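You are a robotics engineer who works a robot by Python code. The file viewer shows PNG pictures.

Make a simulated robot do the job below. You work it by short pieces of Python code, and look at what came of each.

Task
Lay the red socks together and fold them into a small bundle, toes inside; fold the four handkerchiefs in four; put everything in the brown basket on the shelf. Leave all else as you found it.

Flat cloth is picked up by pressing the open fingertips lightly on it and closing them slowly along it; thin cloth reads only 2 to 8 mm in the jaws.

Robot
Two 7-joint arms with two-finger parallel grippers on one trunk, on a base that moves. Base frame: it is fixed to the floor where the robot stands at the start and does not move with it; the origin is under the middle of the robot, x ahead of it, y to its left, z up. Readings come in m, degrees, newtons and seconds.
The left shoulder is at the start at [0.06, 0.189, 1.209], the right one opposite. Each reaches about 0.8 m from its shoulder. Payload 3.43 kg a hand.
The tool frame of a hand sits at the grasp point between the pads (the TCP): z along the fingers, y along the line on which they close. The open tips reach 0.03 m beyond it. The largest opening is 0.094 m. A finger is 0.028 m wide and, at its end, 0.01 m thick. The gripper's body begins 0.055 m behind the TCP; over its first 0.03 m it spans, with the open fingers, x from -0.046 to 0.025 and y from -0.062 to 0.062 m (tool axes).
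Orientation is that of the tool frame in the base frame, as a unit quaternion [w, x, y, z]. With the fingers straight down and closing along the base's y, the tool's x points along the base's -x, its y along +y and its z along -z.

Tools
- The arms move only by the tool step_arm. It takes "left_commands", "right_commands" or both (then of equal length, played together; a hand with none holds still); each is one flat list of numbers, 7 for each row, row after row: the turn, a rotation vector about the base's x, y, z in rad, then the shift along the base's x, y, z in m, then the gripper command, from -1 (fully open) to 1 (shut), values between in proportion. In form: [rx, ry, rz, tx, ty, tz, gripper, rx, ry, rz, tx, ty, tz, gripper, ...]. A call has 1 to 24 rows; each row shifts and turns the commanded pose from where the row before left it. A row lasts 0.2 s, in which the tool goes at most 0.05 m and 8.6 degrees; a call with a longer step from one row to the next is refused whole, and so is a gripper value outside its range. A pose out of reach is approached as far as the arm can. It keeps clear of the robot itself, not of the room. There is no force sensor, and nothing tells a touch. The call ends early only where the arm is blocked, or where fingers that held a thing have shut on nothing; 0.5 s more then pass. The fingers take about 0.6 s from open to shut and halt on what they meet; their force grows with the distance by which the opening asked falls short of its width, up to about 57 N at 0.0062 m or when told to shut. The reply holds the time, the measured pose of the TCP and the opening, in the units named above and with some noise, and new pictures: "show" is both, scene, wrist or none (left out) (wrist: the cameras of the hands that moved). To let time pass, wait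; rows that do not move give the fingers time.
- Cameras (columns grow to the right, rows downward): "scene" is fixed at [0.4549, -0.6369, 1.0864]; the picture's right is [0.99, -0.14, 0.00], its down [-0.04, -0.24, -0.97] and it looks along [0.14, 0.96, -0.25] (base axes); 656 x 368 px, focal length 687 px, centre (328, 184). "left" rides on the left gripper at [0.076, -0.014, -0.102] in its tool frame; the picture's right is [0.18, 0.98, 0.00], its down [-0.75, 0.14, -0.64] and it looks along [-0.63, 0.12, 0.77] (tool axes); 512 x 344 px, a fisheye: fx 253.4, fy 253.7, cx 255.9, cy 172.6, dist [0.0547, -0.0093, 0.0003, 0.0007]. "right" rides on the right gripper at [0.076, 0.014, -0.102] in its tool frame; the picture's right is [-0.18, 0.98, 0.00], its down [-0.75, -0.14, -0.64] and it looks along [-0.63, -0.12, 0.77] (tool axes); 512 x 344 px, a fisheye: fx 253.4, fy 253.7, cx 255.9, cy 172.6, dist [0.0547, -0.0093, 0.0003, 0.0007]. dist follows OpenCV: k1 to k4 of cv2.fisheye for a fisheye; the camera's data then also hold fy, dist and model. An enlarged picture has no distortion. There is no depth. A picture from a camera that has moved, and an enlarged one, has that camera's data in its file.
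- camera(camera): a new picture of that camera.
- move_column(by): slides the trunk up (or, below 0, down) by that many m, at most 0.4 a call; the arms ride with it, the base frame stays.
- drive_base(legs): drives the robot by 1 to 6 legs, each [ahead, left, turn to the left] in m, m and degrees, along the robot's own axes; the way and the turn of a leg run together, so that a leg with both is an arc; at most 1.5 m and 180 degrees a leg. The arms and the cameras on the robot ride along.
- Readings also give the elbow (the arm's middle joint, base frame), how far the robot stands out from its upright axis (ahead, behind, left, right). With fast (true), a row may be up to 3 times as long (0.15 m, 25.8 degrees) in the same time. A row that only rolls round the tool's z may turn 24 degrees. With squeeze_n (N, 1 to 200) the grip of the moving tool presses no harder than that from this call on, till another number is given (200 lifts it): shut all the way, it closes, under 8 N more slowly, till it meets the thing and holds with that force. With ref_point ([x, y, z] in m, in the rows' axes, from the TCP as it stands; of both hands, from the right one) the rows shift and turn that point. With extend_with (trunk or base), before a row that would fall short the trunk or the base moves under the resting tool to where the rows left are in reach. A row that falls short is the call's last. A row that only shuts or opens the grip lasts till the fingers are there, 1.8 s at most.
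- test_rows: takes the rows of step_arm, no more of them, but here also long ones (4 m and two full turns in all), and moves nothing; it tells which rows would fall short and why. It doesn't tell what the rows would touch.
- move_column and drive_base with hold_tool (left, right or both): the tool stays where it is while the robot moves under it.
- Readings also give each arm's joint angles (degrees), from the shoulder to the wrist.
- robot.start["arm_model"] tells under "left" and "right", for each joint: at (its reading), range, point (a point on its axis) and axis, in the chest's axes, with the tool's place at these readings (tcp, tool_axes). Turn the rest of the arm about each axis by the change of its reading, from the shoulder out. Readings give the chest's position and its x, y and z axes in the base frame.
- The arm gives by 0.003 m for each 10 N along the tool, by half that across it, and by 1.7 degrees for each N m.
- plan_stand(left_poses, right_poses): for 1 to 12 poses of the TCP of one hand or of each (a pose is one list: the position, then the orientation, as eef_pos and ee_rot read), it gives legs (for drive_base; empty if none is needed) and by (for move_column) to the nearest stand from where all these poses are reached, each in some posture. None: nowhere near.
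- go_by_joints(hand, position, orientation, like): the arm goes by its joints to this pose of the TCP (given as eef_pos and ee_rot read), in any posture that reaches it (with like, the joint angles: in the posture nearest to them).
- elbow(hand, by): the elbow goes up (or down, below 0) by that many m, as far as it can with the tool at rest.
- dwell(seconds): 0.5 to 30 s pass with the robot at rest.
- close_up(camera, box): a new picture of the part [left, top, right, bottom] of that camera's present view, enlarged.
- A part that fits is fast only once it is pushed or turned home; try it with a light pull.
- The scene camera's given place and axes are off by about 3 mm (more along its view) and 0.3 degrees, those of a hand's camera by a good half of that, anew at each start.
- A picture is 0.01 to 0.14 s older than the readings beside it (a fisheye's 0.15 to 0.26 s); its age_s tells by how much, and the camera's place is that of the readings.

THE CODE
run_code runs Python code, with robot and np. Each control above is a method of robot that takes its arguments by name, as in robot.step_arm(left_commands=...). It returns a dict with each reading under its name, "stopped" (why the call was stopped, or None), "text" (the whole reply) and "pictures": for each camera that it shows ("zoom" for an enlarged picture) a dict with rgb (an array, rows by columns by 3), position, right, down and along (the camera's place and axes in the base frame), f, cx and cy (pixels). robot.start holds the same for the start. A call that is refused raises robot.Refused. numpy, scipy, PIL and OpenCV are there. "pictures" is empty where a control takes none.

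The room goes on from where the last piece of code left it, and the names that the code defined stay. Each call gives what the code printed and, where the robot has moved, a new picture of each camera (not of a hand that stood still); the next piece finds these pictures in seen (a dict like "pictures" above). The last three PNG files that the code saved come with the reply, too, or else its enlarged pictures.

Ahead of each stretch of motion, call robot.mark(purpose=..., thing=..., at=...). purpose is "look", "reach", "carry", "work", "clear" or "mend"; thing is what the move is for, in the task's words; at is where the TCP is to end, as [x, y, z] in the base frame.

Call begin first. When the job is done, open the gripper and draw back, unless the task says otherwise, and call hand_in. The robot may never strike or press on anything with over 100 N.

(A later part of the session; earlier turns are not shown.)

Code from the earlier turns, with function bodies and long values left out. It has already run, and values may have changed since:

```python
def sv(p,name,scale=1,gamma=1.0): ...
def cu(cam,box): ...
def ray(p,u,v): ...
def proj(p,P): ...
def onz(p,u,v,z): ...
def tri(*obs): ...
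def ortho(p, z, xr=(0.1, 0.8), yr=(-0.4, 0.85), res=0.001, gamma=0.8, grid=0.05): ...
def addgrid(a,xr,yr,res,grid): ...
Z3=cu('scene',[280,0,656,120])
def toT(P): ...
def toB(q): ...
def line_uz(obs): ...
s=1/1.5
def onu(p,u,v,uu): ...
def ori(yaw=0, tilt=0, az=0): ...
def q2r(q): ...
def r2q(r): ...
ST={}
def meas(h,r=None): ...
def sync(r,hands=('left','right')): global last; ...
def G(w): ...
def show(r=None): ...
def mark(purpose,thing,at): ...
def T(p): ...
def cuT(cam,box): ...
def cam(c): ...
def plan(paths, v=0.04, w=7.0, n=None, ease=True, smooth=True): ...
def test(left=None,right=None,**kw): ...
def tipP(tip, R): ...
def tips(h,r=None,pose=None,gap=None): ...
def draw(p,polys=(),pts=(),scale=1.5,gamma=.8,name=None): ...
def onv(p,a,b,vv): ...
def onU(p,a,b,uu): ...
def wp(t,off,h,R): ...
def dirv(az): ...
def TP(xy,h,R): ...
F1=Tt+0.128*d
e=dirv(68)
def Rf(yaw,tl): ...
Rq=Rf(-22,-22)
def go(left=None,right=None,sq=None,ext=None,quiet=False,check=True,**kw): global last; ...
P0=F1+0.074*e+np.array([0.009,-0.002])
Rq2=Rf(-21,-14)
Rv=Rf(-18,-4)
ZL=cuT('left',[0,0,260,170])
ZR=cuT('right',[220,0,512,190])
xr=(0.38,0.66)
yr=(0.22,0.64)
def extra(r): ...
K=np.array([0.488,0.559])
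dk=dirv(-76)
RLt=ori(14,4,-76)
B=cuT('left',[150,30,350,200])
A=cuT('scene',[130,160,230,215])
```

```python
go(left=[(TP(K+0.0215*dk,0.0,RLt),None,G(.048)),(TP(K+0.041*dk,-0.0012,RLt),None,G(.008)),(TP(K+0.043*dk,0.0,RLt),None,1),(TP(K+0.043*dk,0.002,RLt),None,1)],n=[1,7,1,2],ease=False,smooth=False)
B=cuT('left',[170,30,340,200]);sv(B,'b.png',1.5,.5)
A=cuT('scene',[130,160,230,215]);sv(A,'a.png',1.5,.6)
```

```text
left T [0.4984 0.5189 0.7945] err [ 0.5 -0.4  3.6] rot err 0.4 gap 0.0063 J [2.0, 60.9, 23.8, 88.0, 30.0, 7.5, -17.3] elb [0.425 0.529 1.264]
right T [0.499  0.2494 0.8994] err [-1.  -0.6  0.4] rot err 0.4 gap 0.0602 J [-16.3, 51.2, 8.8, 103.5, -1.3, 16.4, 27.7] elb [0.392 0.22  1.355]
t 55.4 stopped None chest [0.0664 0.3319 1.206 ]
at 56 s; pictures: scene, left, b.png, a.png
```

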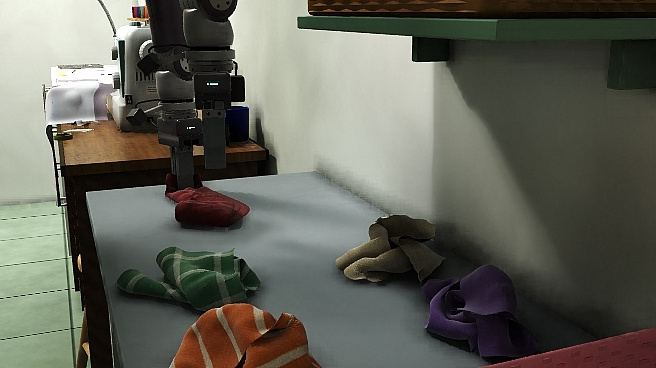

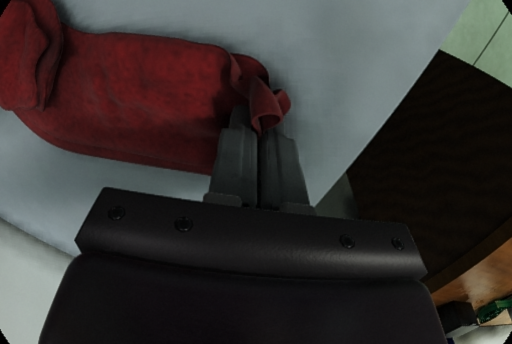

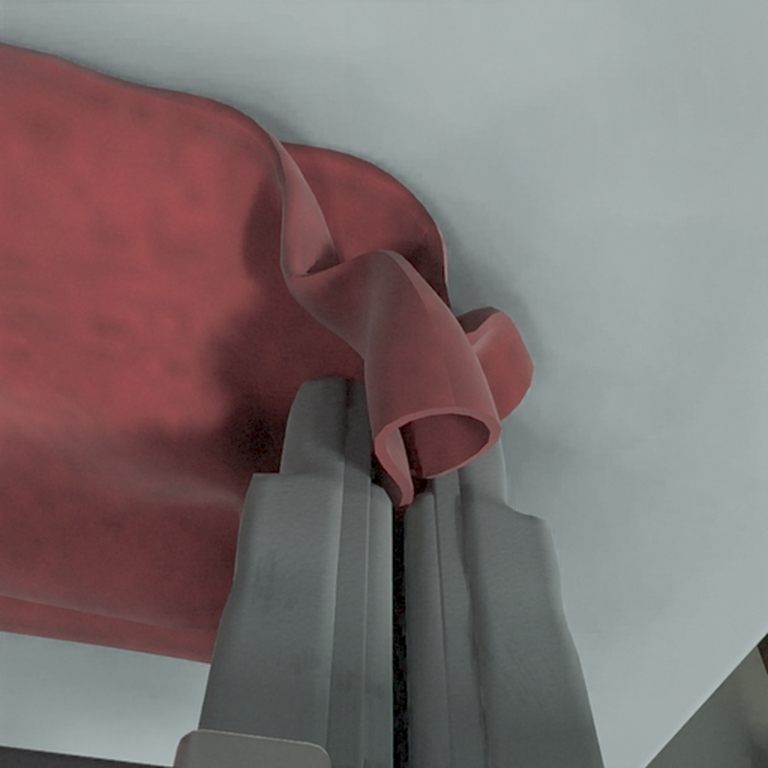

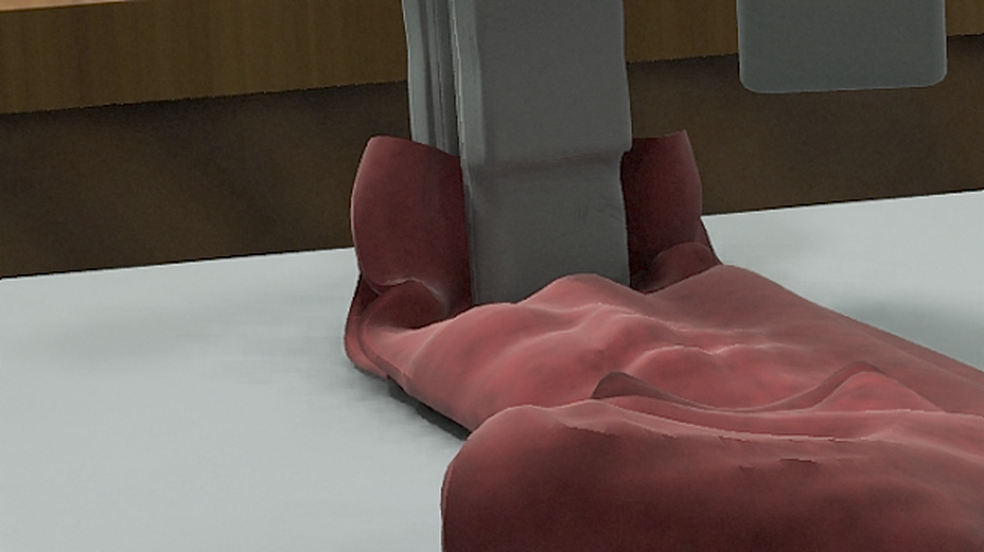

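```python
F2=np.array([0.521,0.407]);g0=K+0.043*dk;e2=dirv(-101)
def Rl(yaw,tl):return ori(yaw,tl,yaw-90)
path=[(g0+0.012*dk,0.045,Rl(13,-1)),(g0+0.055*dk,0.088,Rl(9,-7)),(F2+0.005*e2,0.102,Rl(2,-13)),(F2+0.05*e2,0.083,Rl(-6,-18)),(F2+0.083*e2,0.04,Rl(-11,-20))]
Rg=ori(80,15,80)
pr=[(TP([0.485,0.2],0.12,ori(10)),ori(10)),(TP([0.475,0.14],0.12,ori(35,6,35)),ori(35,6,35)),(TP([0.47,0.11],0.115,ori(60,11,60)),ori(60,11,60),-1),(TP([0.47,0.10],0.11,ori(73,14,73)),ori(73,14,73)),(TP([0.47,0.10],0.11,Rg),Rg)]
mark('work','fold the cuffs over the toes',TP(*path[-1]))
go(left=[(TP(*x),x[2]) for x in path],right=pr,v=0.02)
A=cuT('scene',[130,150,290,260]);sv(A,'a.png',1.5,.6)
B=cuT('right',[150,0,360,190]);sv(B,'b.png',1.5,.5)
```

```text
left T [0.5031 0.3149 0.8278] err [-0.1 -0.6  0.6] rot err 0.4 gap 0.006 J [-37.0, 72.0, 5.7, 78.6, -31.6, 36.9, 53.8] elb [0.374 0.331 1.255]
right T [0.4681 0.0912 0.8978] err [-0.5 -1.2 -0.2] rot err 0.3 gap 0.0938 J [17.0, 21.8, 61.3, 76.2, 35.1, 26.7, -129.3] elb [0.335 0.077 1.338]
t 60.3 stopped None chest [0.0665 0.3304 1.2059]
at 61 s; pictures: scene, right, left, a.png, b.png
```

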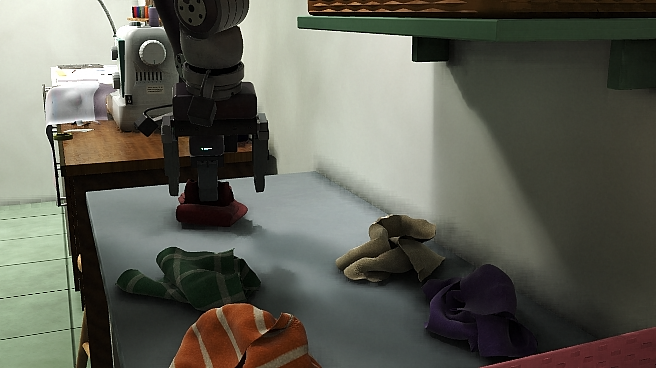

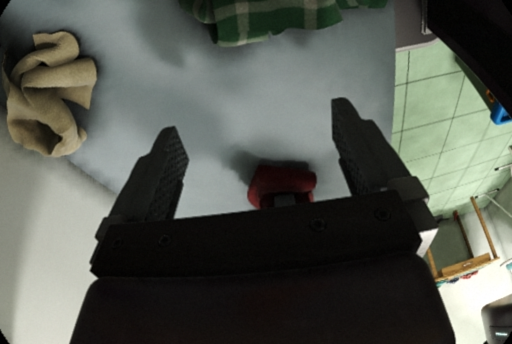

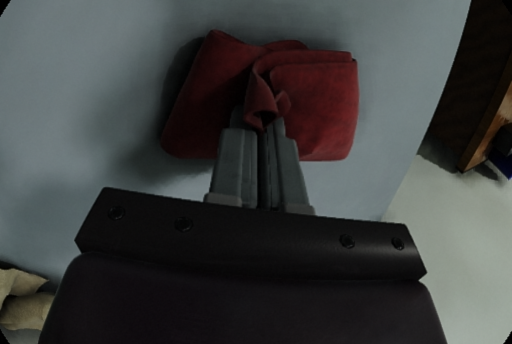

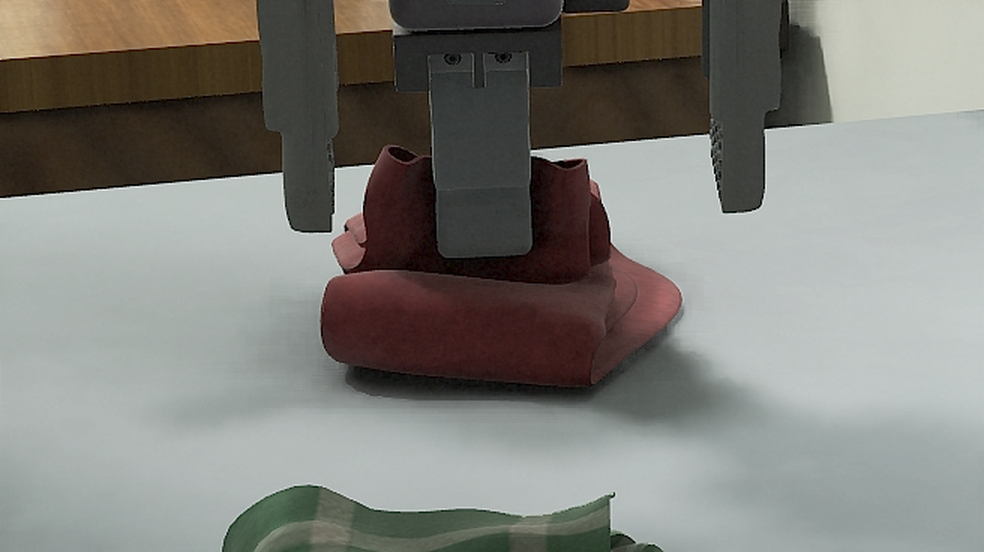

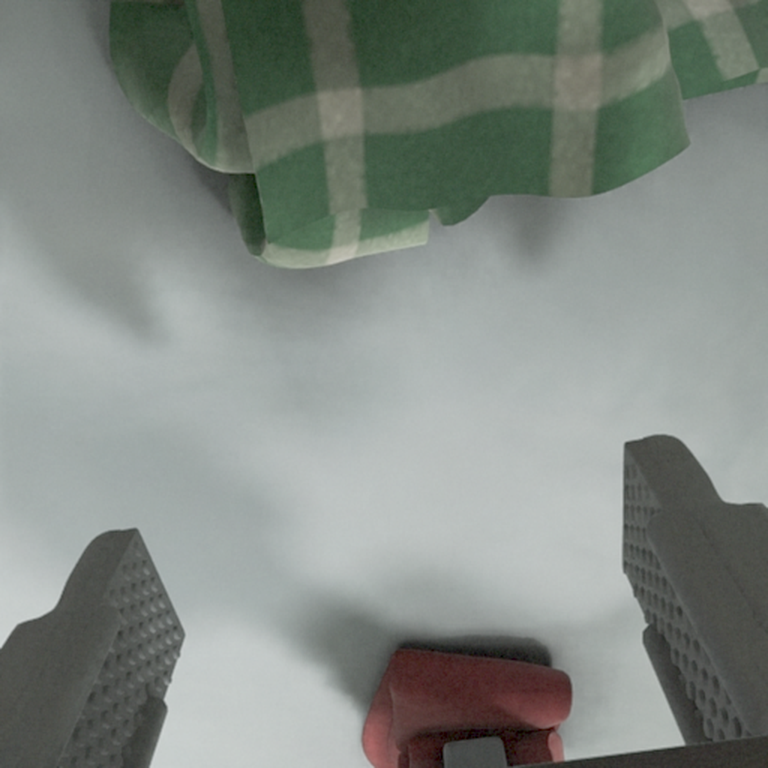

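```python
P0=F2+0.086*e2+np.array([0.005,0]);Rv=Rl(-11,-8);Rw=ori(0)
mark('clear','red socks',TP([0.48,0.50],0.12,Rw))
go(left=[(TP(P0,0.034,Rl(-11,-18)),Rl(-11,-18)),(TP(P0+0.014*e2,0.036,Rv),Rv,G(.036)),(TP(P0+0.056*e2,0.036,Rv),Rv,G(.036)),(TP(P0+0.05*e2,0.085,ori(-8)),ori(-8)),(TP([0.48,0.48],0.12,Rw),Rw,G(.05))],n=[1.5,3,3,2,5])
A=cuT('scene',[140,165,280,255]);sv(A,'a.png',1.5,.6)
ZL=cuT('left',[0,0,260,170]);sv(ZL,'c.png',1.5,.5)
xr=(0.40,0.64);yr=(0.2,0.5)
sv(ortho(ZL,.775,xr,yr,0.0004,gamma=.6),'b.png')
```

```text
left T [0.4796 0.4792 0.9089] err [-0.4 -0.8 -0.1] rot err 0.3 gap 0.05 J [-6.5, 44.5, 14.3, 109.1, -0.5, 12.2, 7.2] elb [0.388 0.489 1.372]
right T [0.4684 0.0919 0.8979] err [-0.2 -0.4 -0.1] rot err 0.3 gap 0.0938 J [17.0, 21.9, 61.3, 76.2, 35.1, 26.8, -129.2] elb [0.335 0.077 1.338]
t 65.4 stopped None chest [0.0664 0.331  1.2058]
at 65 s; pictures: scene, left, a.png, c.png, b.png
```

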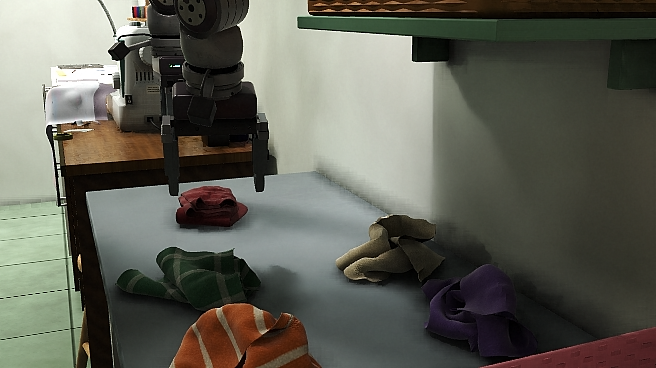

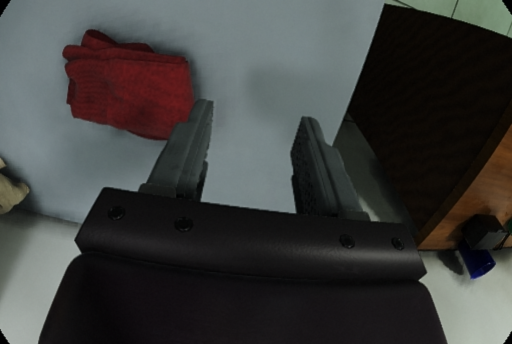

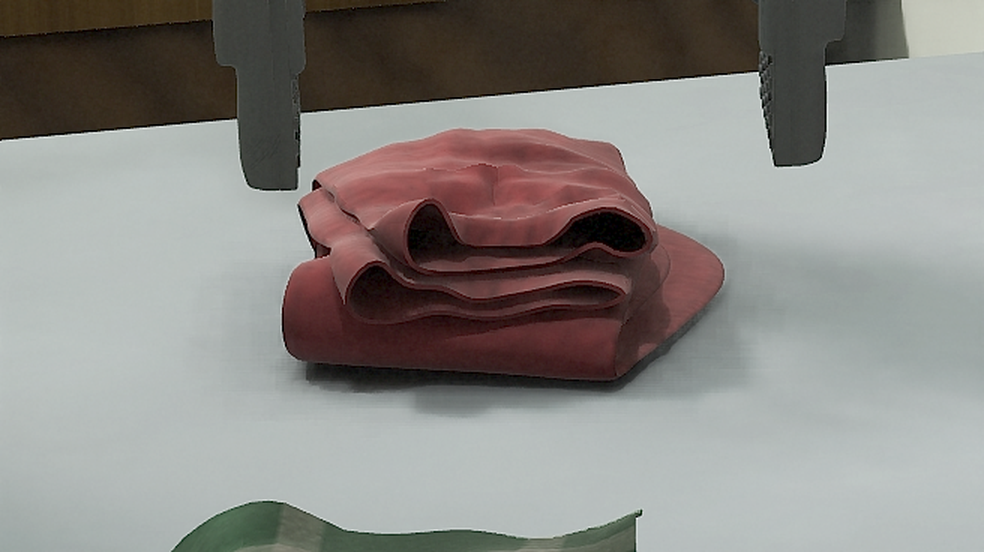

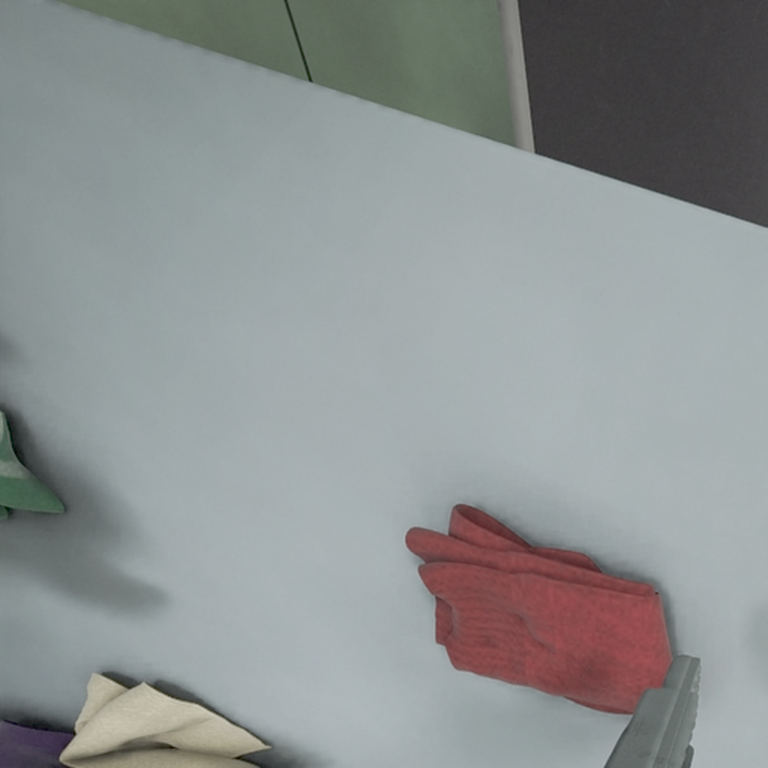

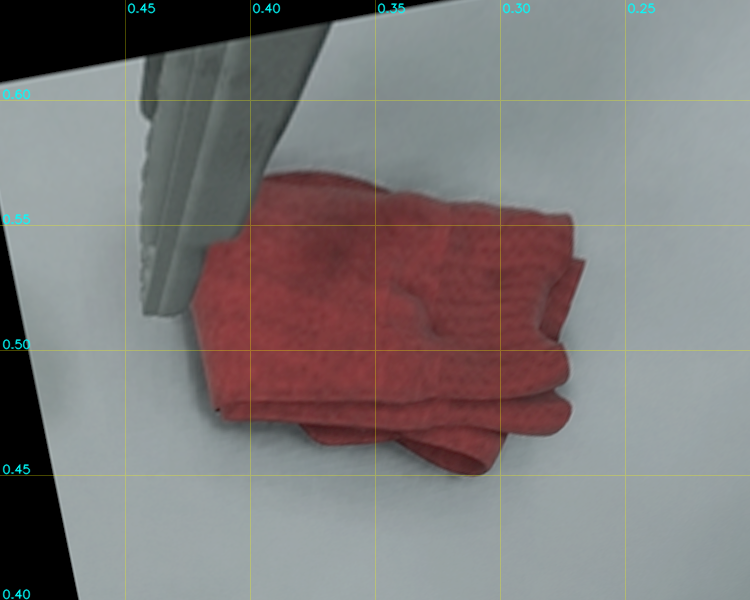

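```python
Rg=ori(84,8,84);gb=np.array([0.5075,0.347])
mark('reach','sock bundle',TP(gb,0.003,Rg))
go(right=[(TP(gb+[-0.004,-0.03],0.075,Rg),Rg,-1),(TP(gb,0.045,Rg),),(TP(gb,0.003,Rg),)],n=[6,1.5,4])
A=cuT('scene',[140,165,280,255]);sv(A,'a.png',1.5,.6)
ZL=cuT('left',[20,0,230,170]);sv(ZL,'c.png',1.5,.5)
```

```text
left T [0.4789 0.4795 0.9093] err [-1.1 -0.5  0.3] rot err 0.2 gap 0.05 J [-6.6, 43.6, 15.8, 108.3, -0.5, 12.3, 7.3] elb [0.387 0.489 1.372]
right T [0.5063 0.3431 0.7928] err [-0.7  0.2  1.1] rot err 0.4 gap 0.0938 J [-24.6, 57.6, 39.2, 62.8, 23.7, 17.3, -82.1] elb [0.385 0.262 1.238]
t 68.1 stopped None chest [0.0665 0.3321 1.2059]
at 68 s; pictures: scene, right, a.png, c.png
```

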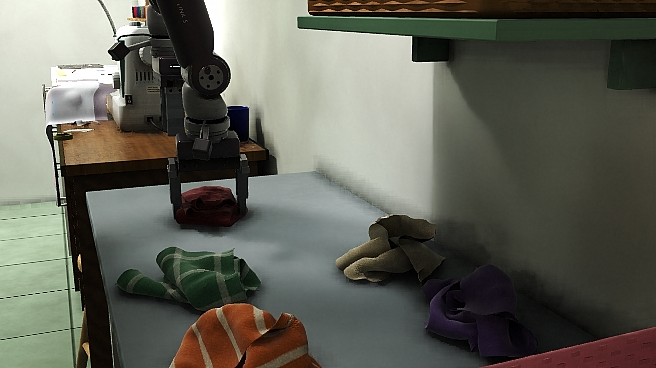

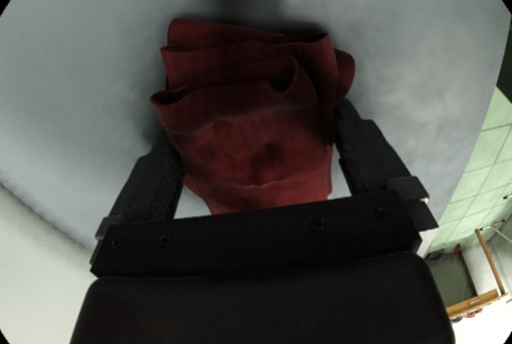

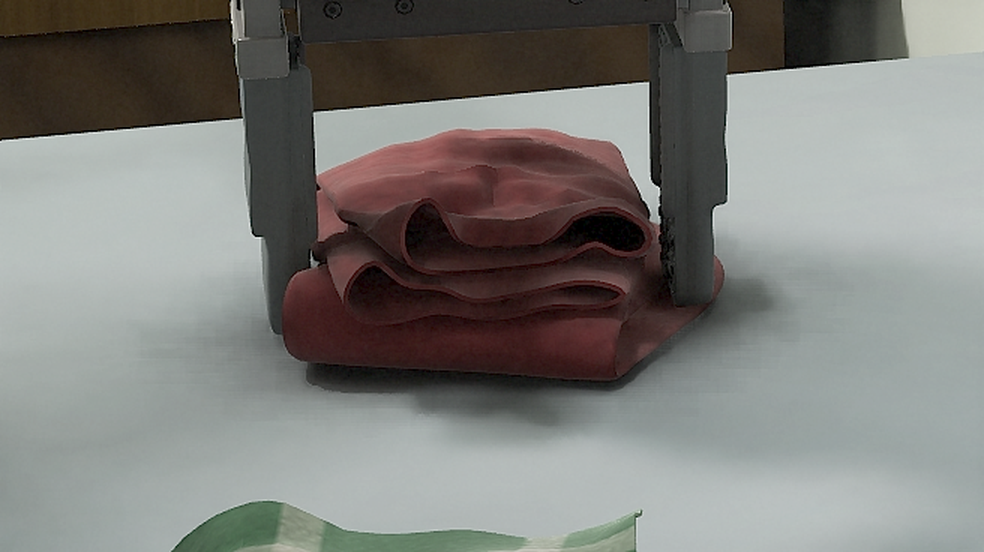

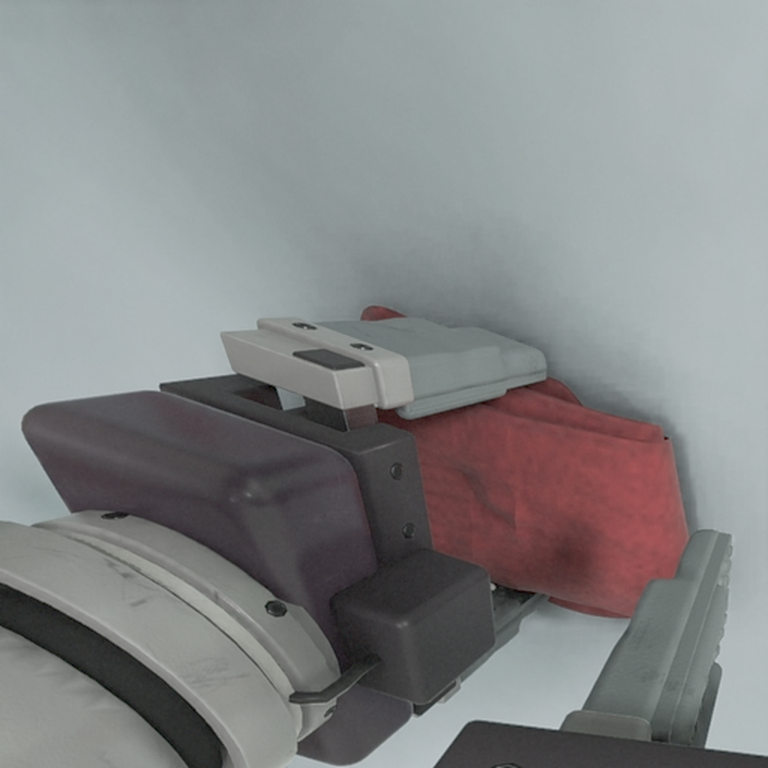

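```python
go(right=[(TP(gb,0.0012,Rg),None,G(.088)),(TP(gb,0.0018,Rg),None,G(.04))],n=[1,6],ease=False,sq=12)
A=cuT('scene',[140,165,280,255]);sv(A,'a.png',1.5,.6)
ZL=cuT('left',[20,0,230,170]);sv(ZL,'c.png',1.5,.5)
```

```text
left T [0.4792 0.4796 0.9091] err [-0.8 -0.4  0.1] rot err 0.2 gap 0.05 J [-6.5, 43.6, 15.8, 108.3, -0.5, 12.4, 7.2] elb [0.387 0.489 1.372]
right T [0.5077 0.3437 0.7926] err [0.6 0.8 2.1] rot err 0.6 gap 0.0395 J [-24.7, 57.6, 39.2, 62.9, 23.5, 17.0, -81.9] elb [0.385 0.262 1.238]
t 77.7 stopped None chest [0.0667 0.3322 1.2058]
at 78 s; pictures: scene, right, a.png, c.png
```

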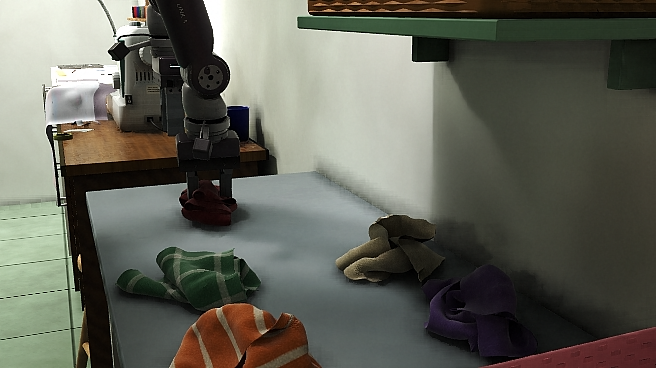

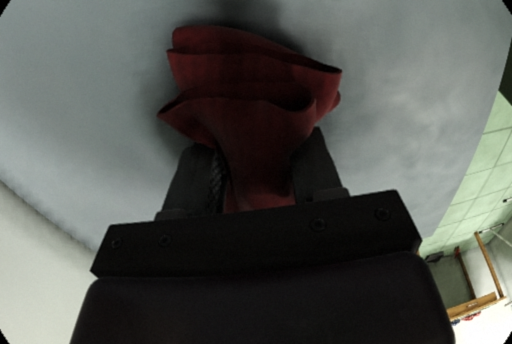

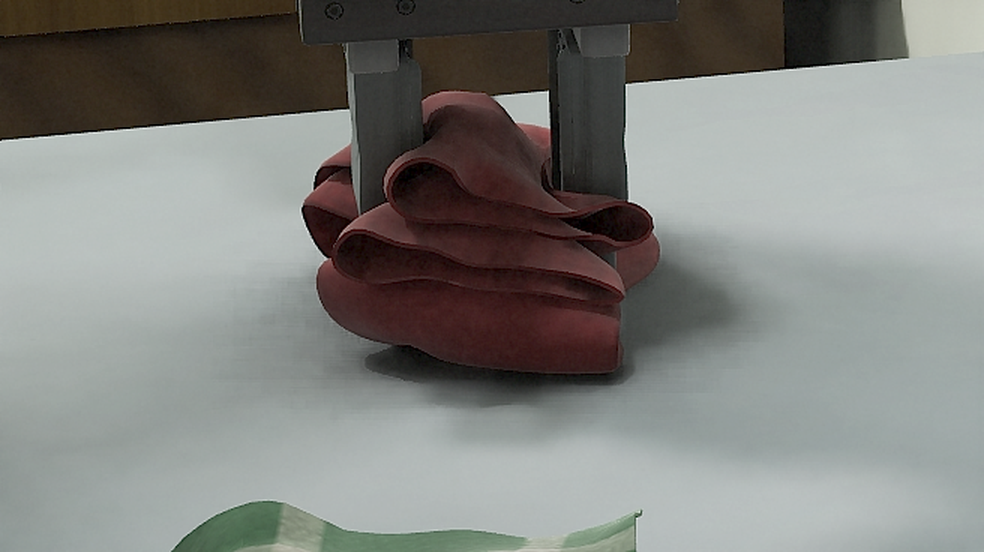

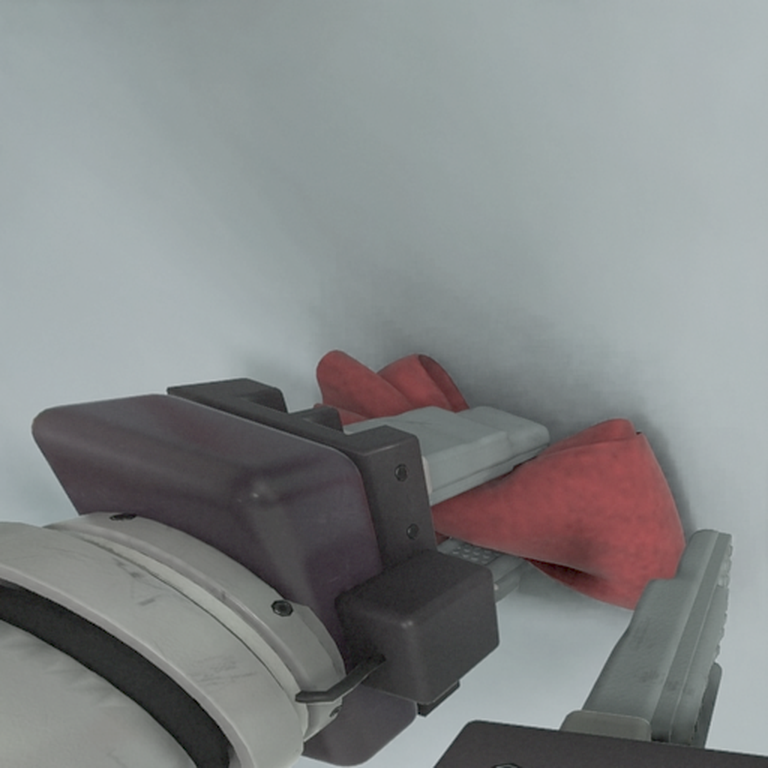

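```python
go(right=[(TP(gb,0.003,Rg),None,G(.02)),(TP(gb,0.005,Rg),None,1)],n=[1,1],ease=False,sq=12)
mark('carry','sock bundle',[0.69,-0.2,1.12])
go(right=[(TP(gb+[-0.005,-0.01],0.07,Rg),Rg)],v=0.025)
A=cuT('scene',[130,110,290,255]);sv(A,'a.png',1.5,.6)
```

```text
left T [0.4793 0.4797 0.9091] err [-0.7 -0.3  0.1] rot err 0.2 gap 0.05 J [-6.6, 43.6, 15.8, 108.3, -0.5, 12.3, 7.3] elb [0.387 0.489 1.372]
right T [0.5065 0.3431 0.7938] err [-0.6  0.3  0.1] rot err 0.1 gap 0.0222 J [-24.6, 57.3, 39.3, 63.0, 23.7, 17.5, -82.1] elb [0.385 0.261 1.239]
t 79.2 stopped None chest [0.0669 0.3321 1.2058]
left T [0.48   0.4795 0.9089] err [-0.  -0.5 -0.1] rot err 0.3 gap 0.05 J [-6.5, 43.6, 15.8, 108.3, -0.5, 12.4, 7.2] elb [0.387 0.489 1.372]
right T [0.5015 0.3327 0.8594] err [-0.6 -0.1  0.7] rot err 0.1 gap 0.021 J [-23.6, 43.8, 40.9, 73.1, 21.6, 19.3, -80.9] elb [0.372 0.25  1.301]
t 80.5 stopped None chest [0.067  0.332  1.2058]
at 81 s; pictures: scene, right, a.png
```

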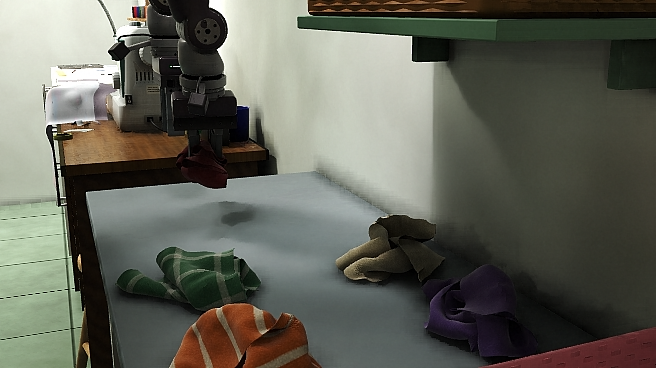

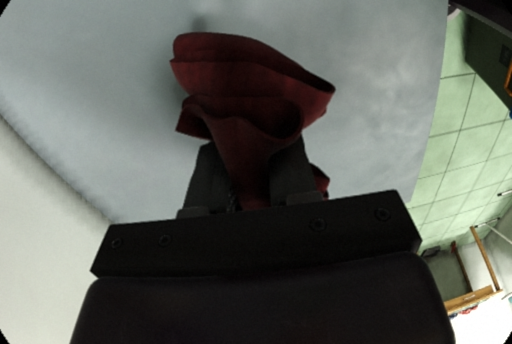

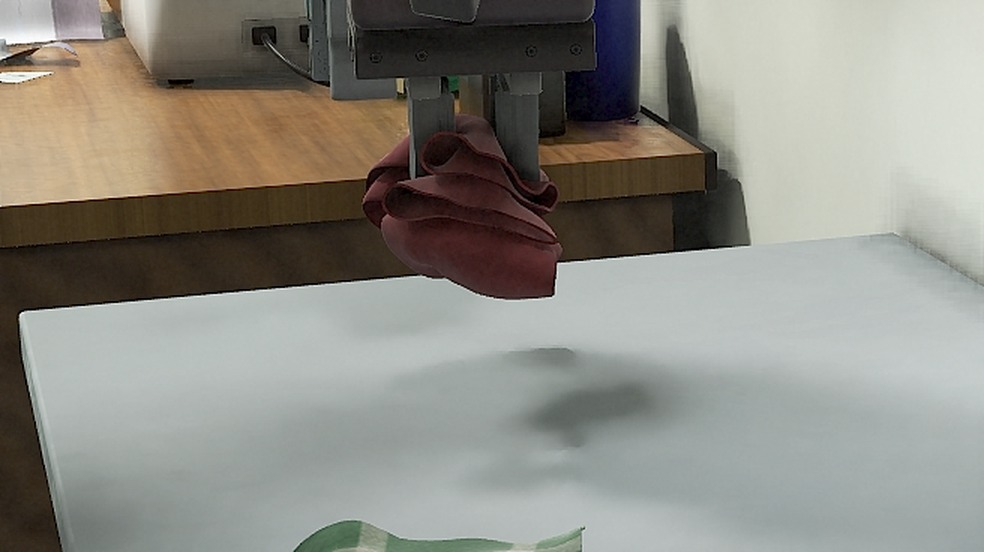

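```python
def TZ(u,v,z,R):return (tipP([u,v,z],R),R)
go(right=[TZ(0.47,0.24,0.98,ori(58,8,60)),TZ(0.47,0.10,1.15,ori(25,18,10)),TZ(0.56,-0.02,1.23,ori(5,27,-15)),TZ(0.65,-0.10,1.23,ori(0,28,-22))],v=0.04)
A=cuT('right',[0,0,256,260]);sv(A,'a.png',1.5,.6);BA=A
B=cuT('right',[256,0,512,260]);sv(B,'b.png',1.5,.6);BB=B
```

```text
left T [0.4793 0.4784 0.9094] err [-0.7 -1.6  0.4] rot err 0.3 gap 0.05 J [-6.6, 41.5, 20.9, 105.0, -0.5, 12.7, 7.3] elb [0.385 0.49  1.372]
right T [ 0.6364 -0.0954  1.2567] err [-0.5 -0.7  0.2] rot err 0.2 gap 0.0182 J [25.3, 27.8, 7.6, 66.2, 2.0, 50.5, -26.5] elb [0.299 0.059 1.46 ]
t 87.1 stopped None chest [0.0668 0.3306 1.2096]
at 87 s; pictures: scene, right, a.png, b.png
```

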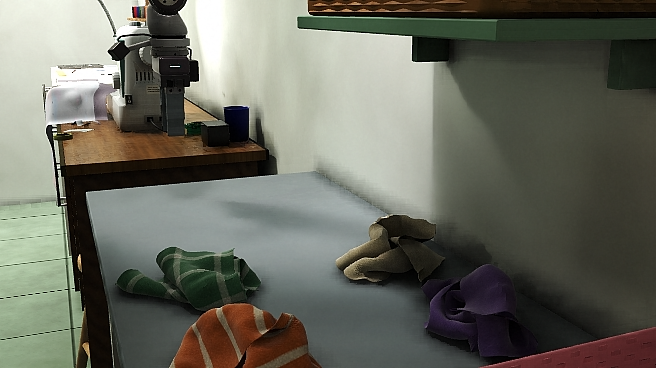

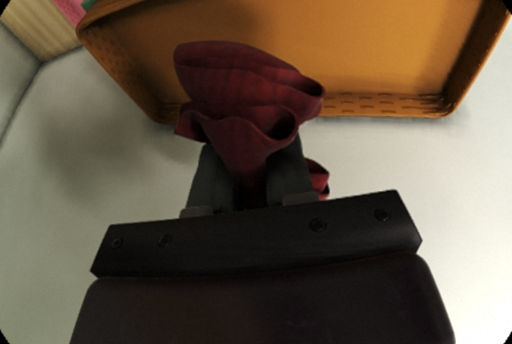

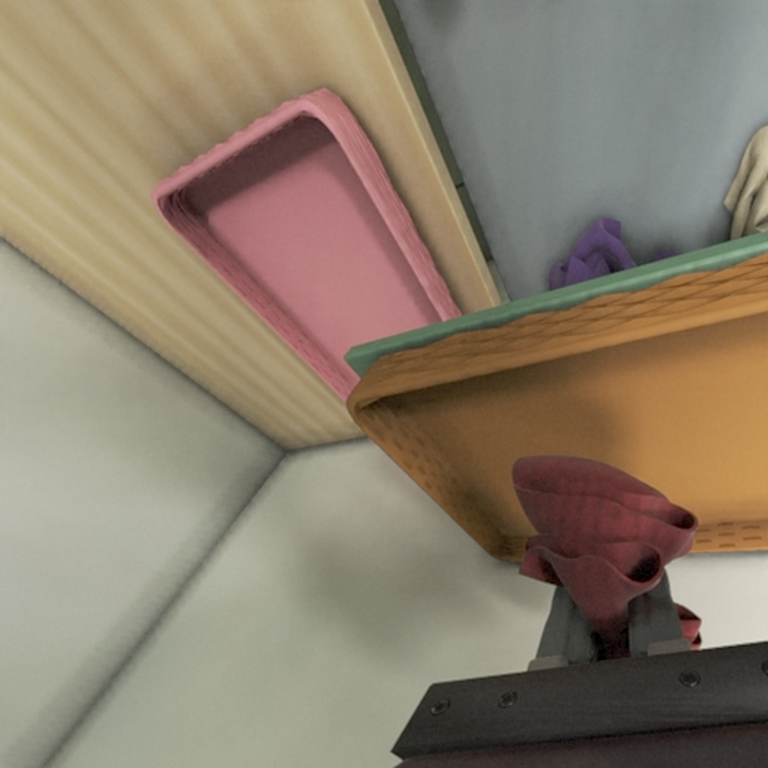

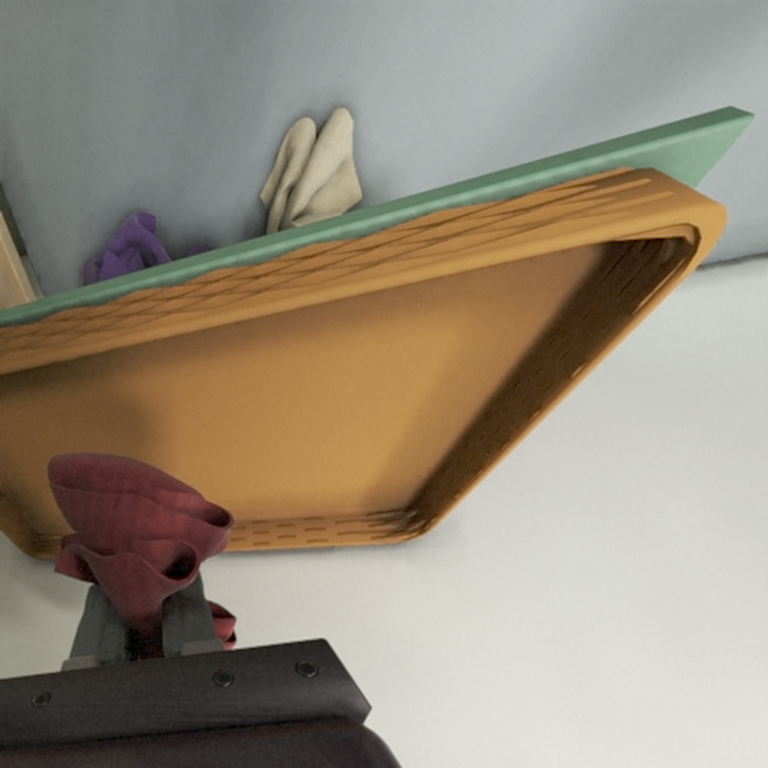

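```python
Z3T=T(Z3)
print('shelf corners',tri((BB,752*s,116*s),(Z3T,48*s,44*s)),tri((BA,345*s,357*s),(Z3T,567*s,50*s)))
xr=(0.56,0.82);yr=(-0.34,0.18)
def two(z):
    a=ortho(BA,z,xr,yr,0.0005,gamma=.6);b=ortho(BB,z,xr,yr,0.0005,gamma=.6);return np.hstack([b[:,:520],a[:,520:]])
sv(np.vstack([two(1.128),two(1.085)]),'a.png')
print(BA['position'])
```

```text
shelf corners (array([0.5913, 0.1259, 1.078 ]), [0.0006, 0.0006]) (array([ 0.594 , -0.3007,  1.0812]), [0.0016, 0.0016])
[ 0.5239 -0.0667  1.3114]
at 87 s; pictures: a.png
```

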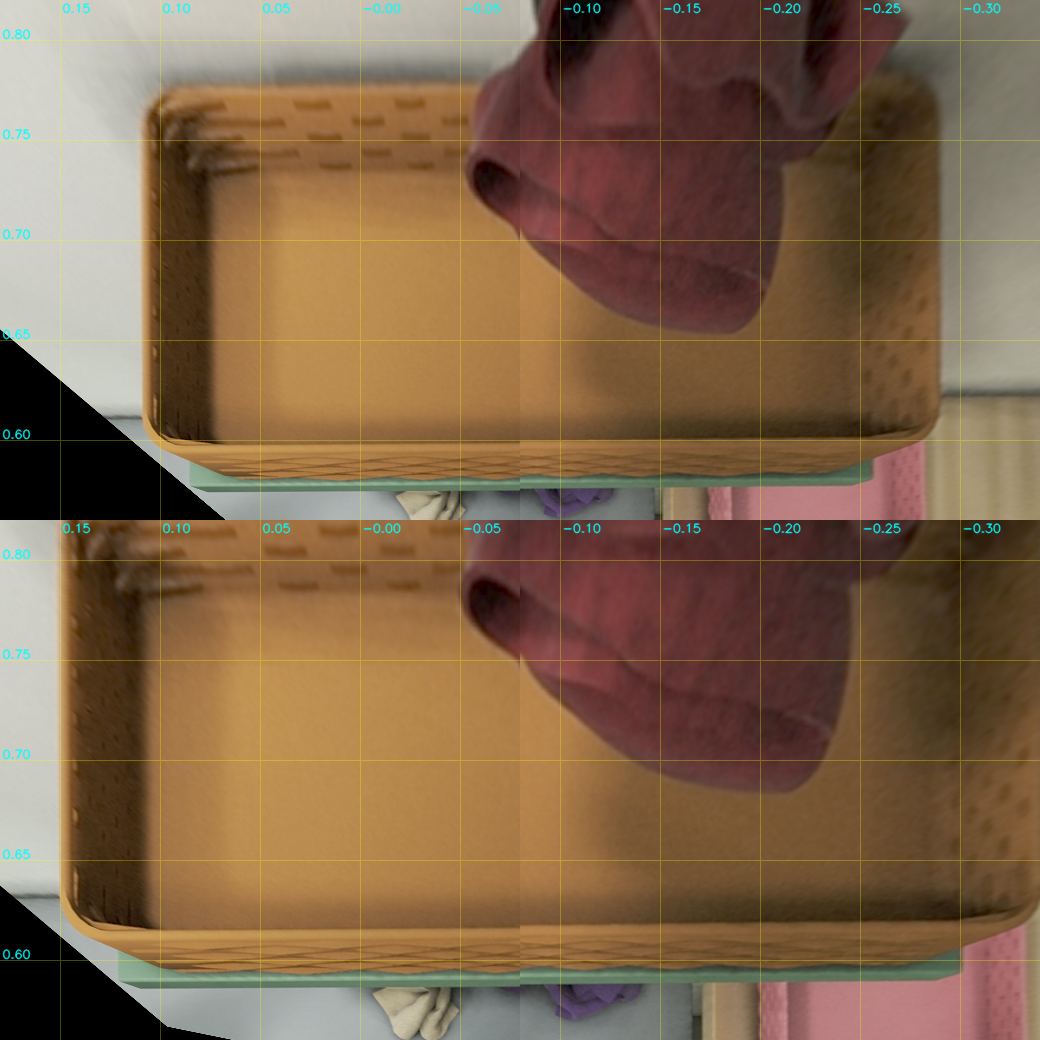

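```python
Rp=ori(0,29,-28)
go(right=[TZ(0.685,-0.205,1.18,Rp),TZ(0.692,-0.226,1.135,Rp),TZ(0.692,-0.226,1.10,Rp)],v=[0.035,0.025,0.015])
A=cuT('right',[60,0,420,230]);sv(A,'a.png',1.5,.55)
```

```text
left T [0.4796 0.4782 0.9093] err [-0.4 -1.8  0.3] rot err 0.3 gap 0.05 J [-6.5, 41.5, 20.9, 104.9, -0.5, 12.7, 7.2] elb [0.385 0.49  1.372]
right T [ 0.6788 -0.2199  1.1257] err [-0.3 -0.7 -0.5] rot err 0.2 gap 0.0182 J [34.0, 57.4, 4.6, 42.1, 4.1, 47.1, -36.0] elb [ 0.364 -0.02   1.339]
t 91.8 stopped None chest [0.067  0.3302 1.2096]
at 92 s; pictures: scene, right, a.png
```

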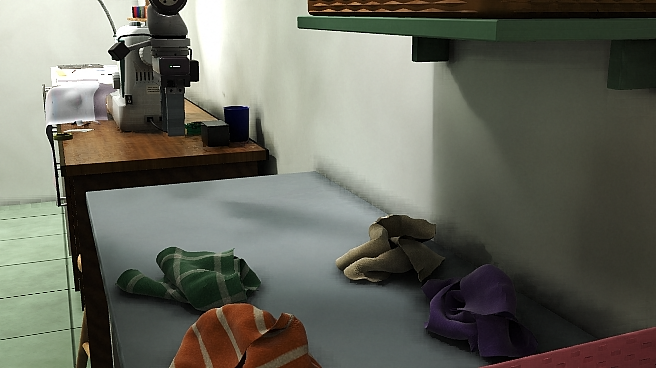

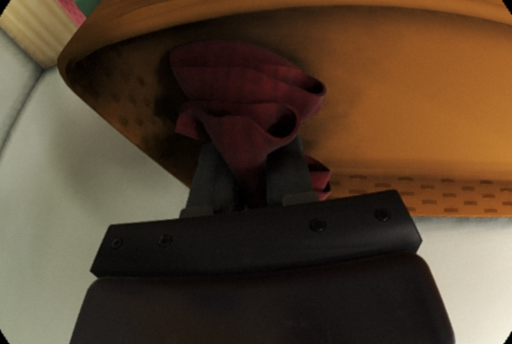

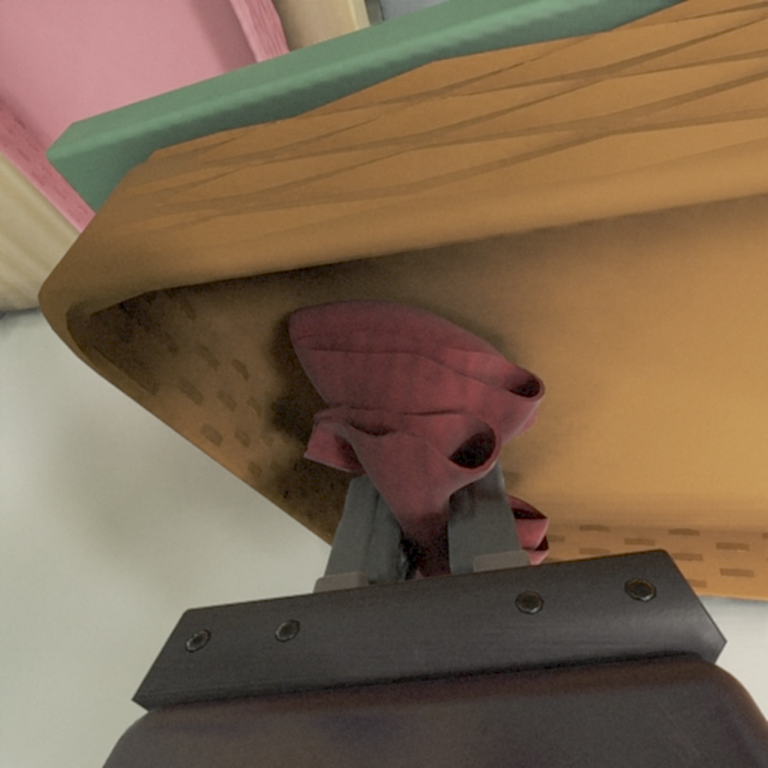

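```python
show()
print(ST['right'][0],ST['right'][2],ST['left'][0],ST['left'][2])
r=robot.camera(camera='right');print(r['text'][:300])
sv(r['pictures']['right'],'a.png',2,.55)
```

```text
left T [0.4796 0.4782 0.9093] err [-0.4 -1.8  0.3] rot err 0.3 gap 0.05 J [-6.5, 41.5, 20.9, 104.9, -0.5, 12.7, 7.2] elb [0.385 0.49  1.372]
right T [ 0.6788 -0.2199  1.1257] err [-0.3 -0.7 -0.5] rot err 0.2 gap 0.0182 J [34.0, 57.4, 4.6, 42.1, 4.1, 47.1, -36.0] elb [ 0.364 -0.02   1.339]
t 91.8 stopped None chest [0.067  0.3302 1.2096]
[ 0.6792 -0.2192  1.1262] 1.0 [0.48  0.48  0.909] -0.06382978723404253
taken
at 92 s; pictures: a.png
```

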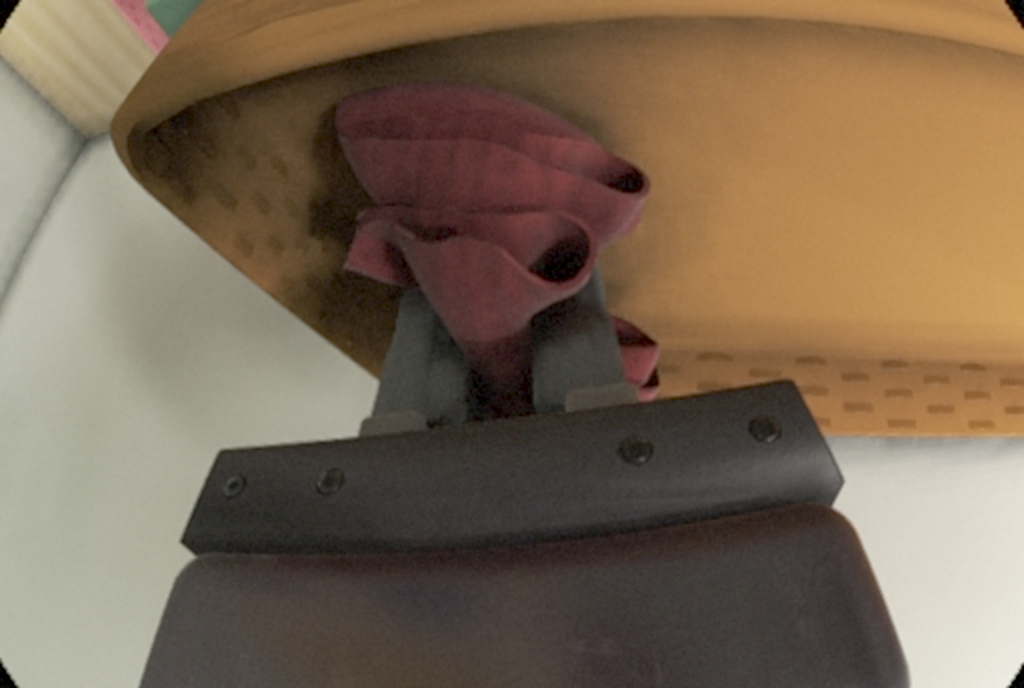

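```python
mark('clear','sock bundle',[0.62,-0.16,1.24])
Rb=ori(0,27,-24)
go(right=[TZ(0.692,-0.224,1.099,Rp)+(G(.03),),TZ(0.692,-0.220,1.107,Rp)+(G(.086),),TZ(0.68,-0.214,1.16,Rp),TZ(0.645,-0.18,1.215,Rb)],n=[1,4,2.5,2],sq=30)
A=cuT('right',[120,0,340,170]);sv(A,'a.png',1.5,.55)
```

```text
left T [0.4795 0.4783 0.9093] err [-0.5 -1.7  0.3] rot err 0.3 gap 0.05 J [-6.5, 41.5, 20.9, 104.9, -0.5, 12.7, 7.2] elb [0.385 0.49  1.372]
right T [ 0.632  -0.1756  1.2415] err [-0.5 -1.2 -0.2] rot err 0.3 gap 0.0865 J [33.3, 38.0, 5.0, 54.6, 4.9, 55.6, -35.2] elb [0.317 0.015 1.427]
t 95.1 stopped None chest [0.0666 0.3305 1.2096]
at 95 s; pictures: scene, right, a.png
```

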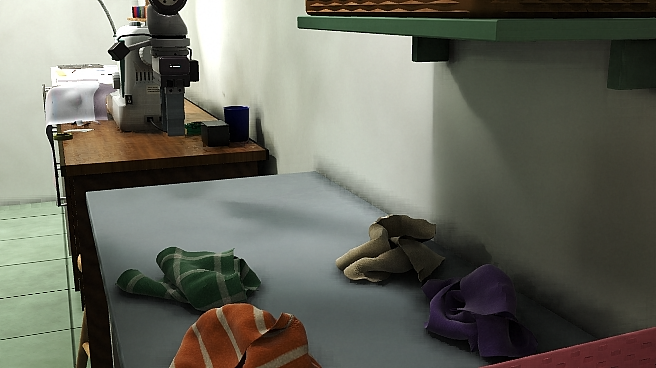

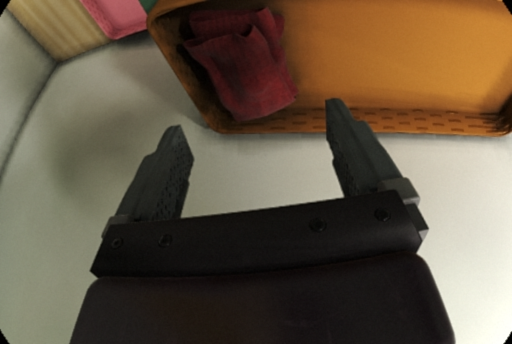

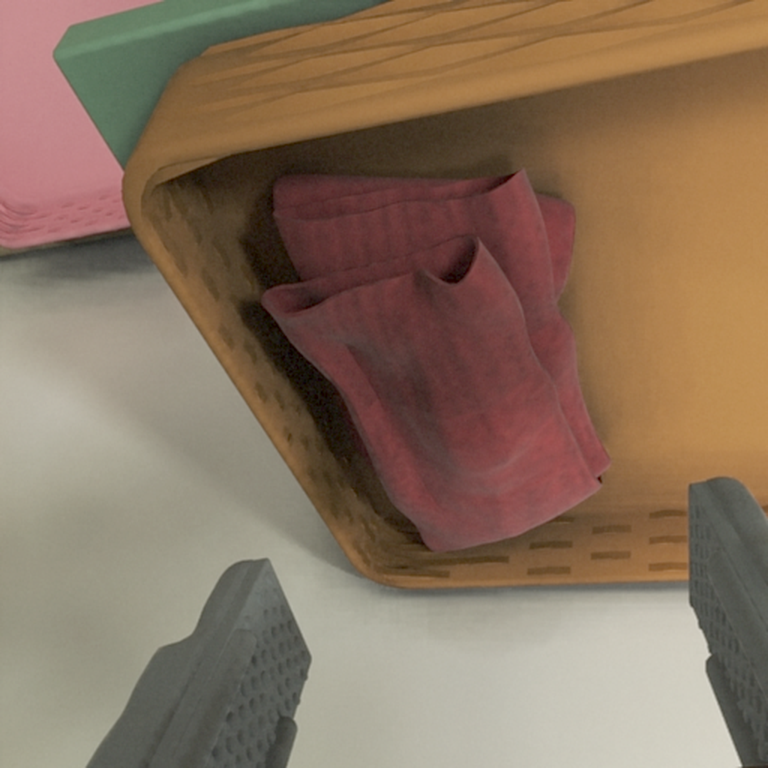

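```python
mark('reach','green handkerchief',[0.39,0.07,0.90])
go(right=[TZ(0.53,-0.09,1.2,ori(0,24,-15)),TZ(0.44,0.0,1.07,ori(0,8,0))+(G(.04),),TZ(0.39,0.06,0.90,ori(0))],v=0.045)
A=cuT('right',[130,0,390,170]);sv(A,'a.png',1.5,.6);GA=A
B=cuT('scene',[105,225,275,325]);sv(B,'b.png',1.5,.55);GB=B
C=cuT('left',[0,30,70,120]);sv(C,'c.png',1.5,.55);GC=C
```

```text
left T [0.4795 0.4788 0.9092] err [-0.5 -1.2  0.2] rot err 0.2 gap 0.05 J [-6.5, 41.6, 20.9, 104.8, -0.5, 12.8, 7.2] elb [0.385 0.49  1.371]
right T [0.3901 0.0577 0.9307] err [ 0.1 -2.3  0.7] rot err 0.4 gap 0.0415 J [17.3, 18.2, 45.4, 108.9, -2.4, 7.3, -14.9] elb [0.322 0.08  1.4  ]
t 98.8 stopped None chest [0.0661 0.3311 1.2094]
at 99 s; pictures: scene, right, a.png, b.png, c.png
```

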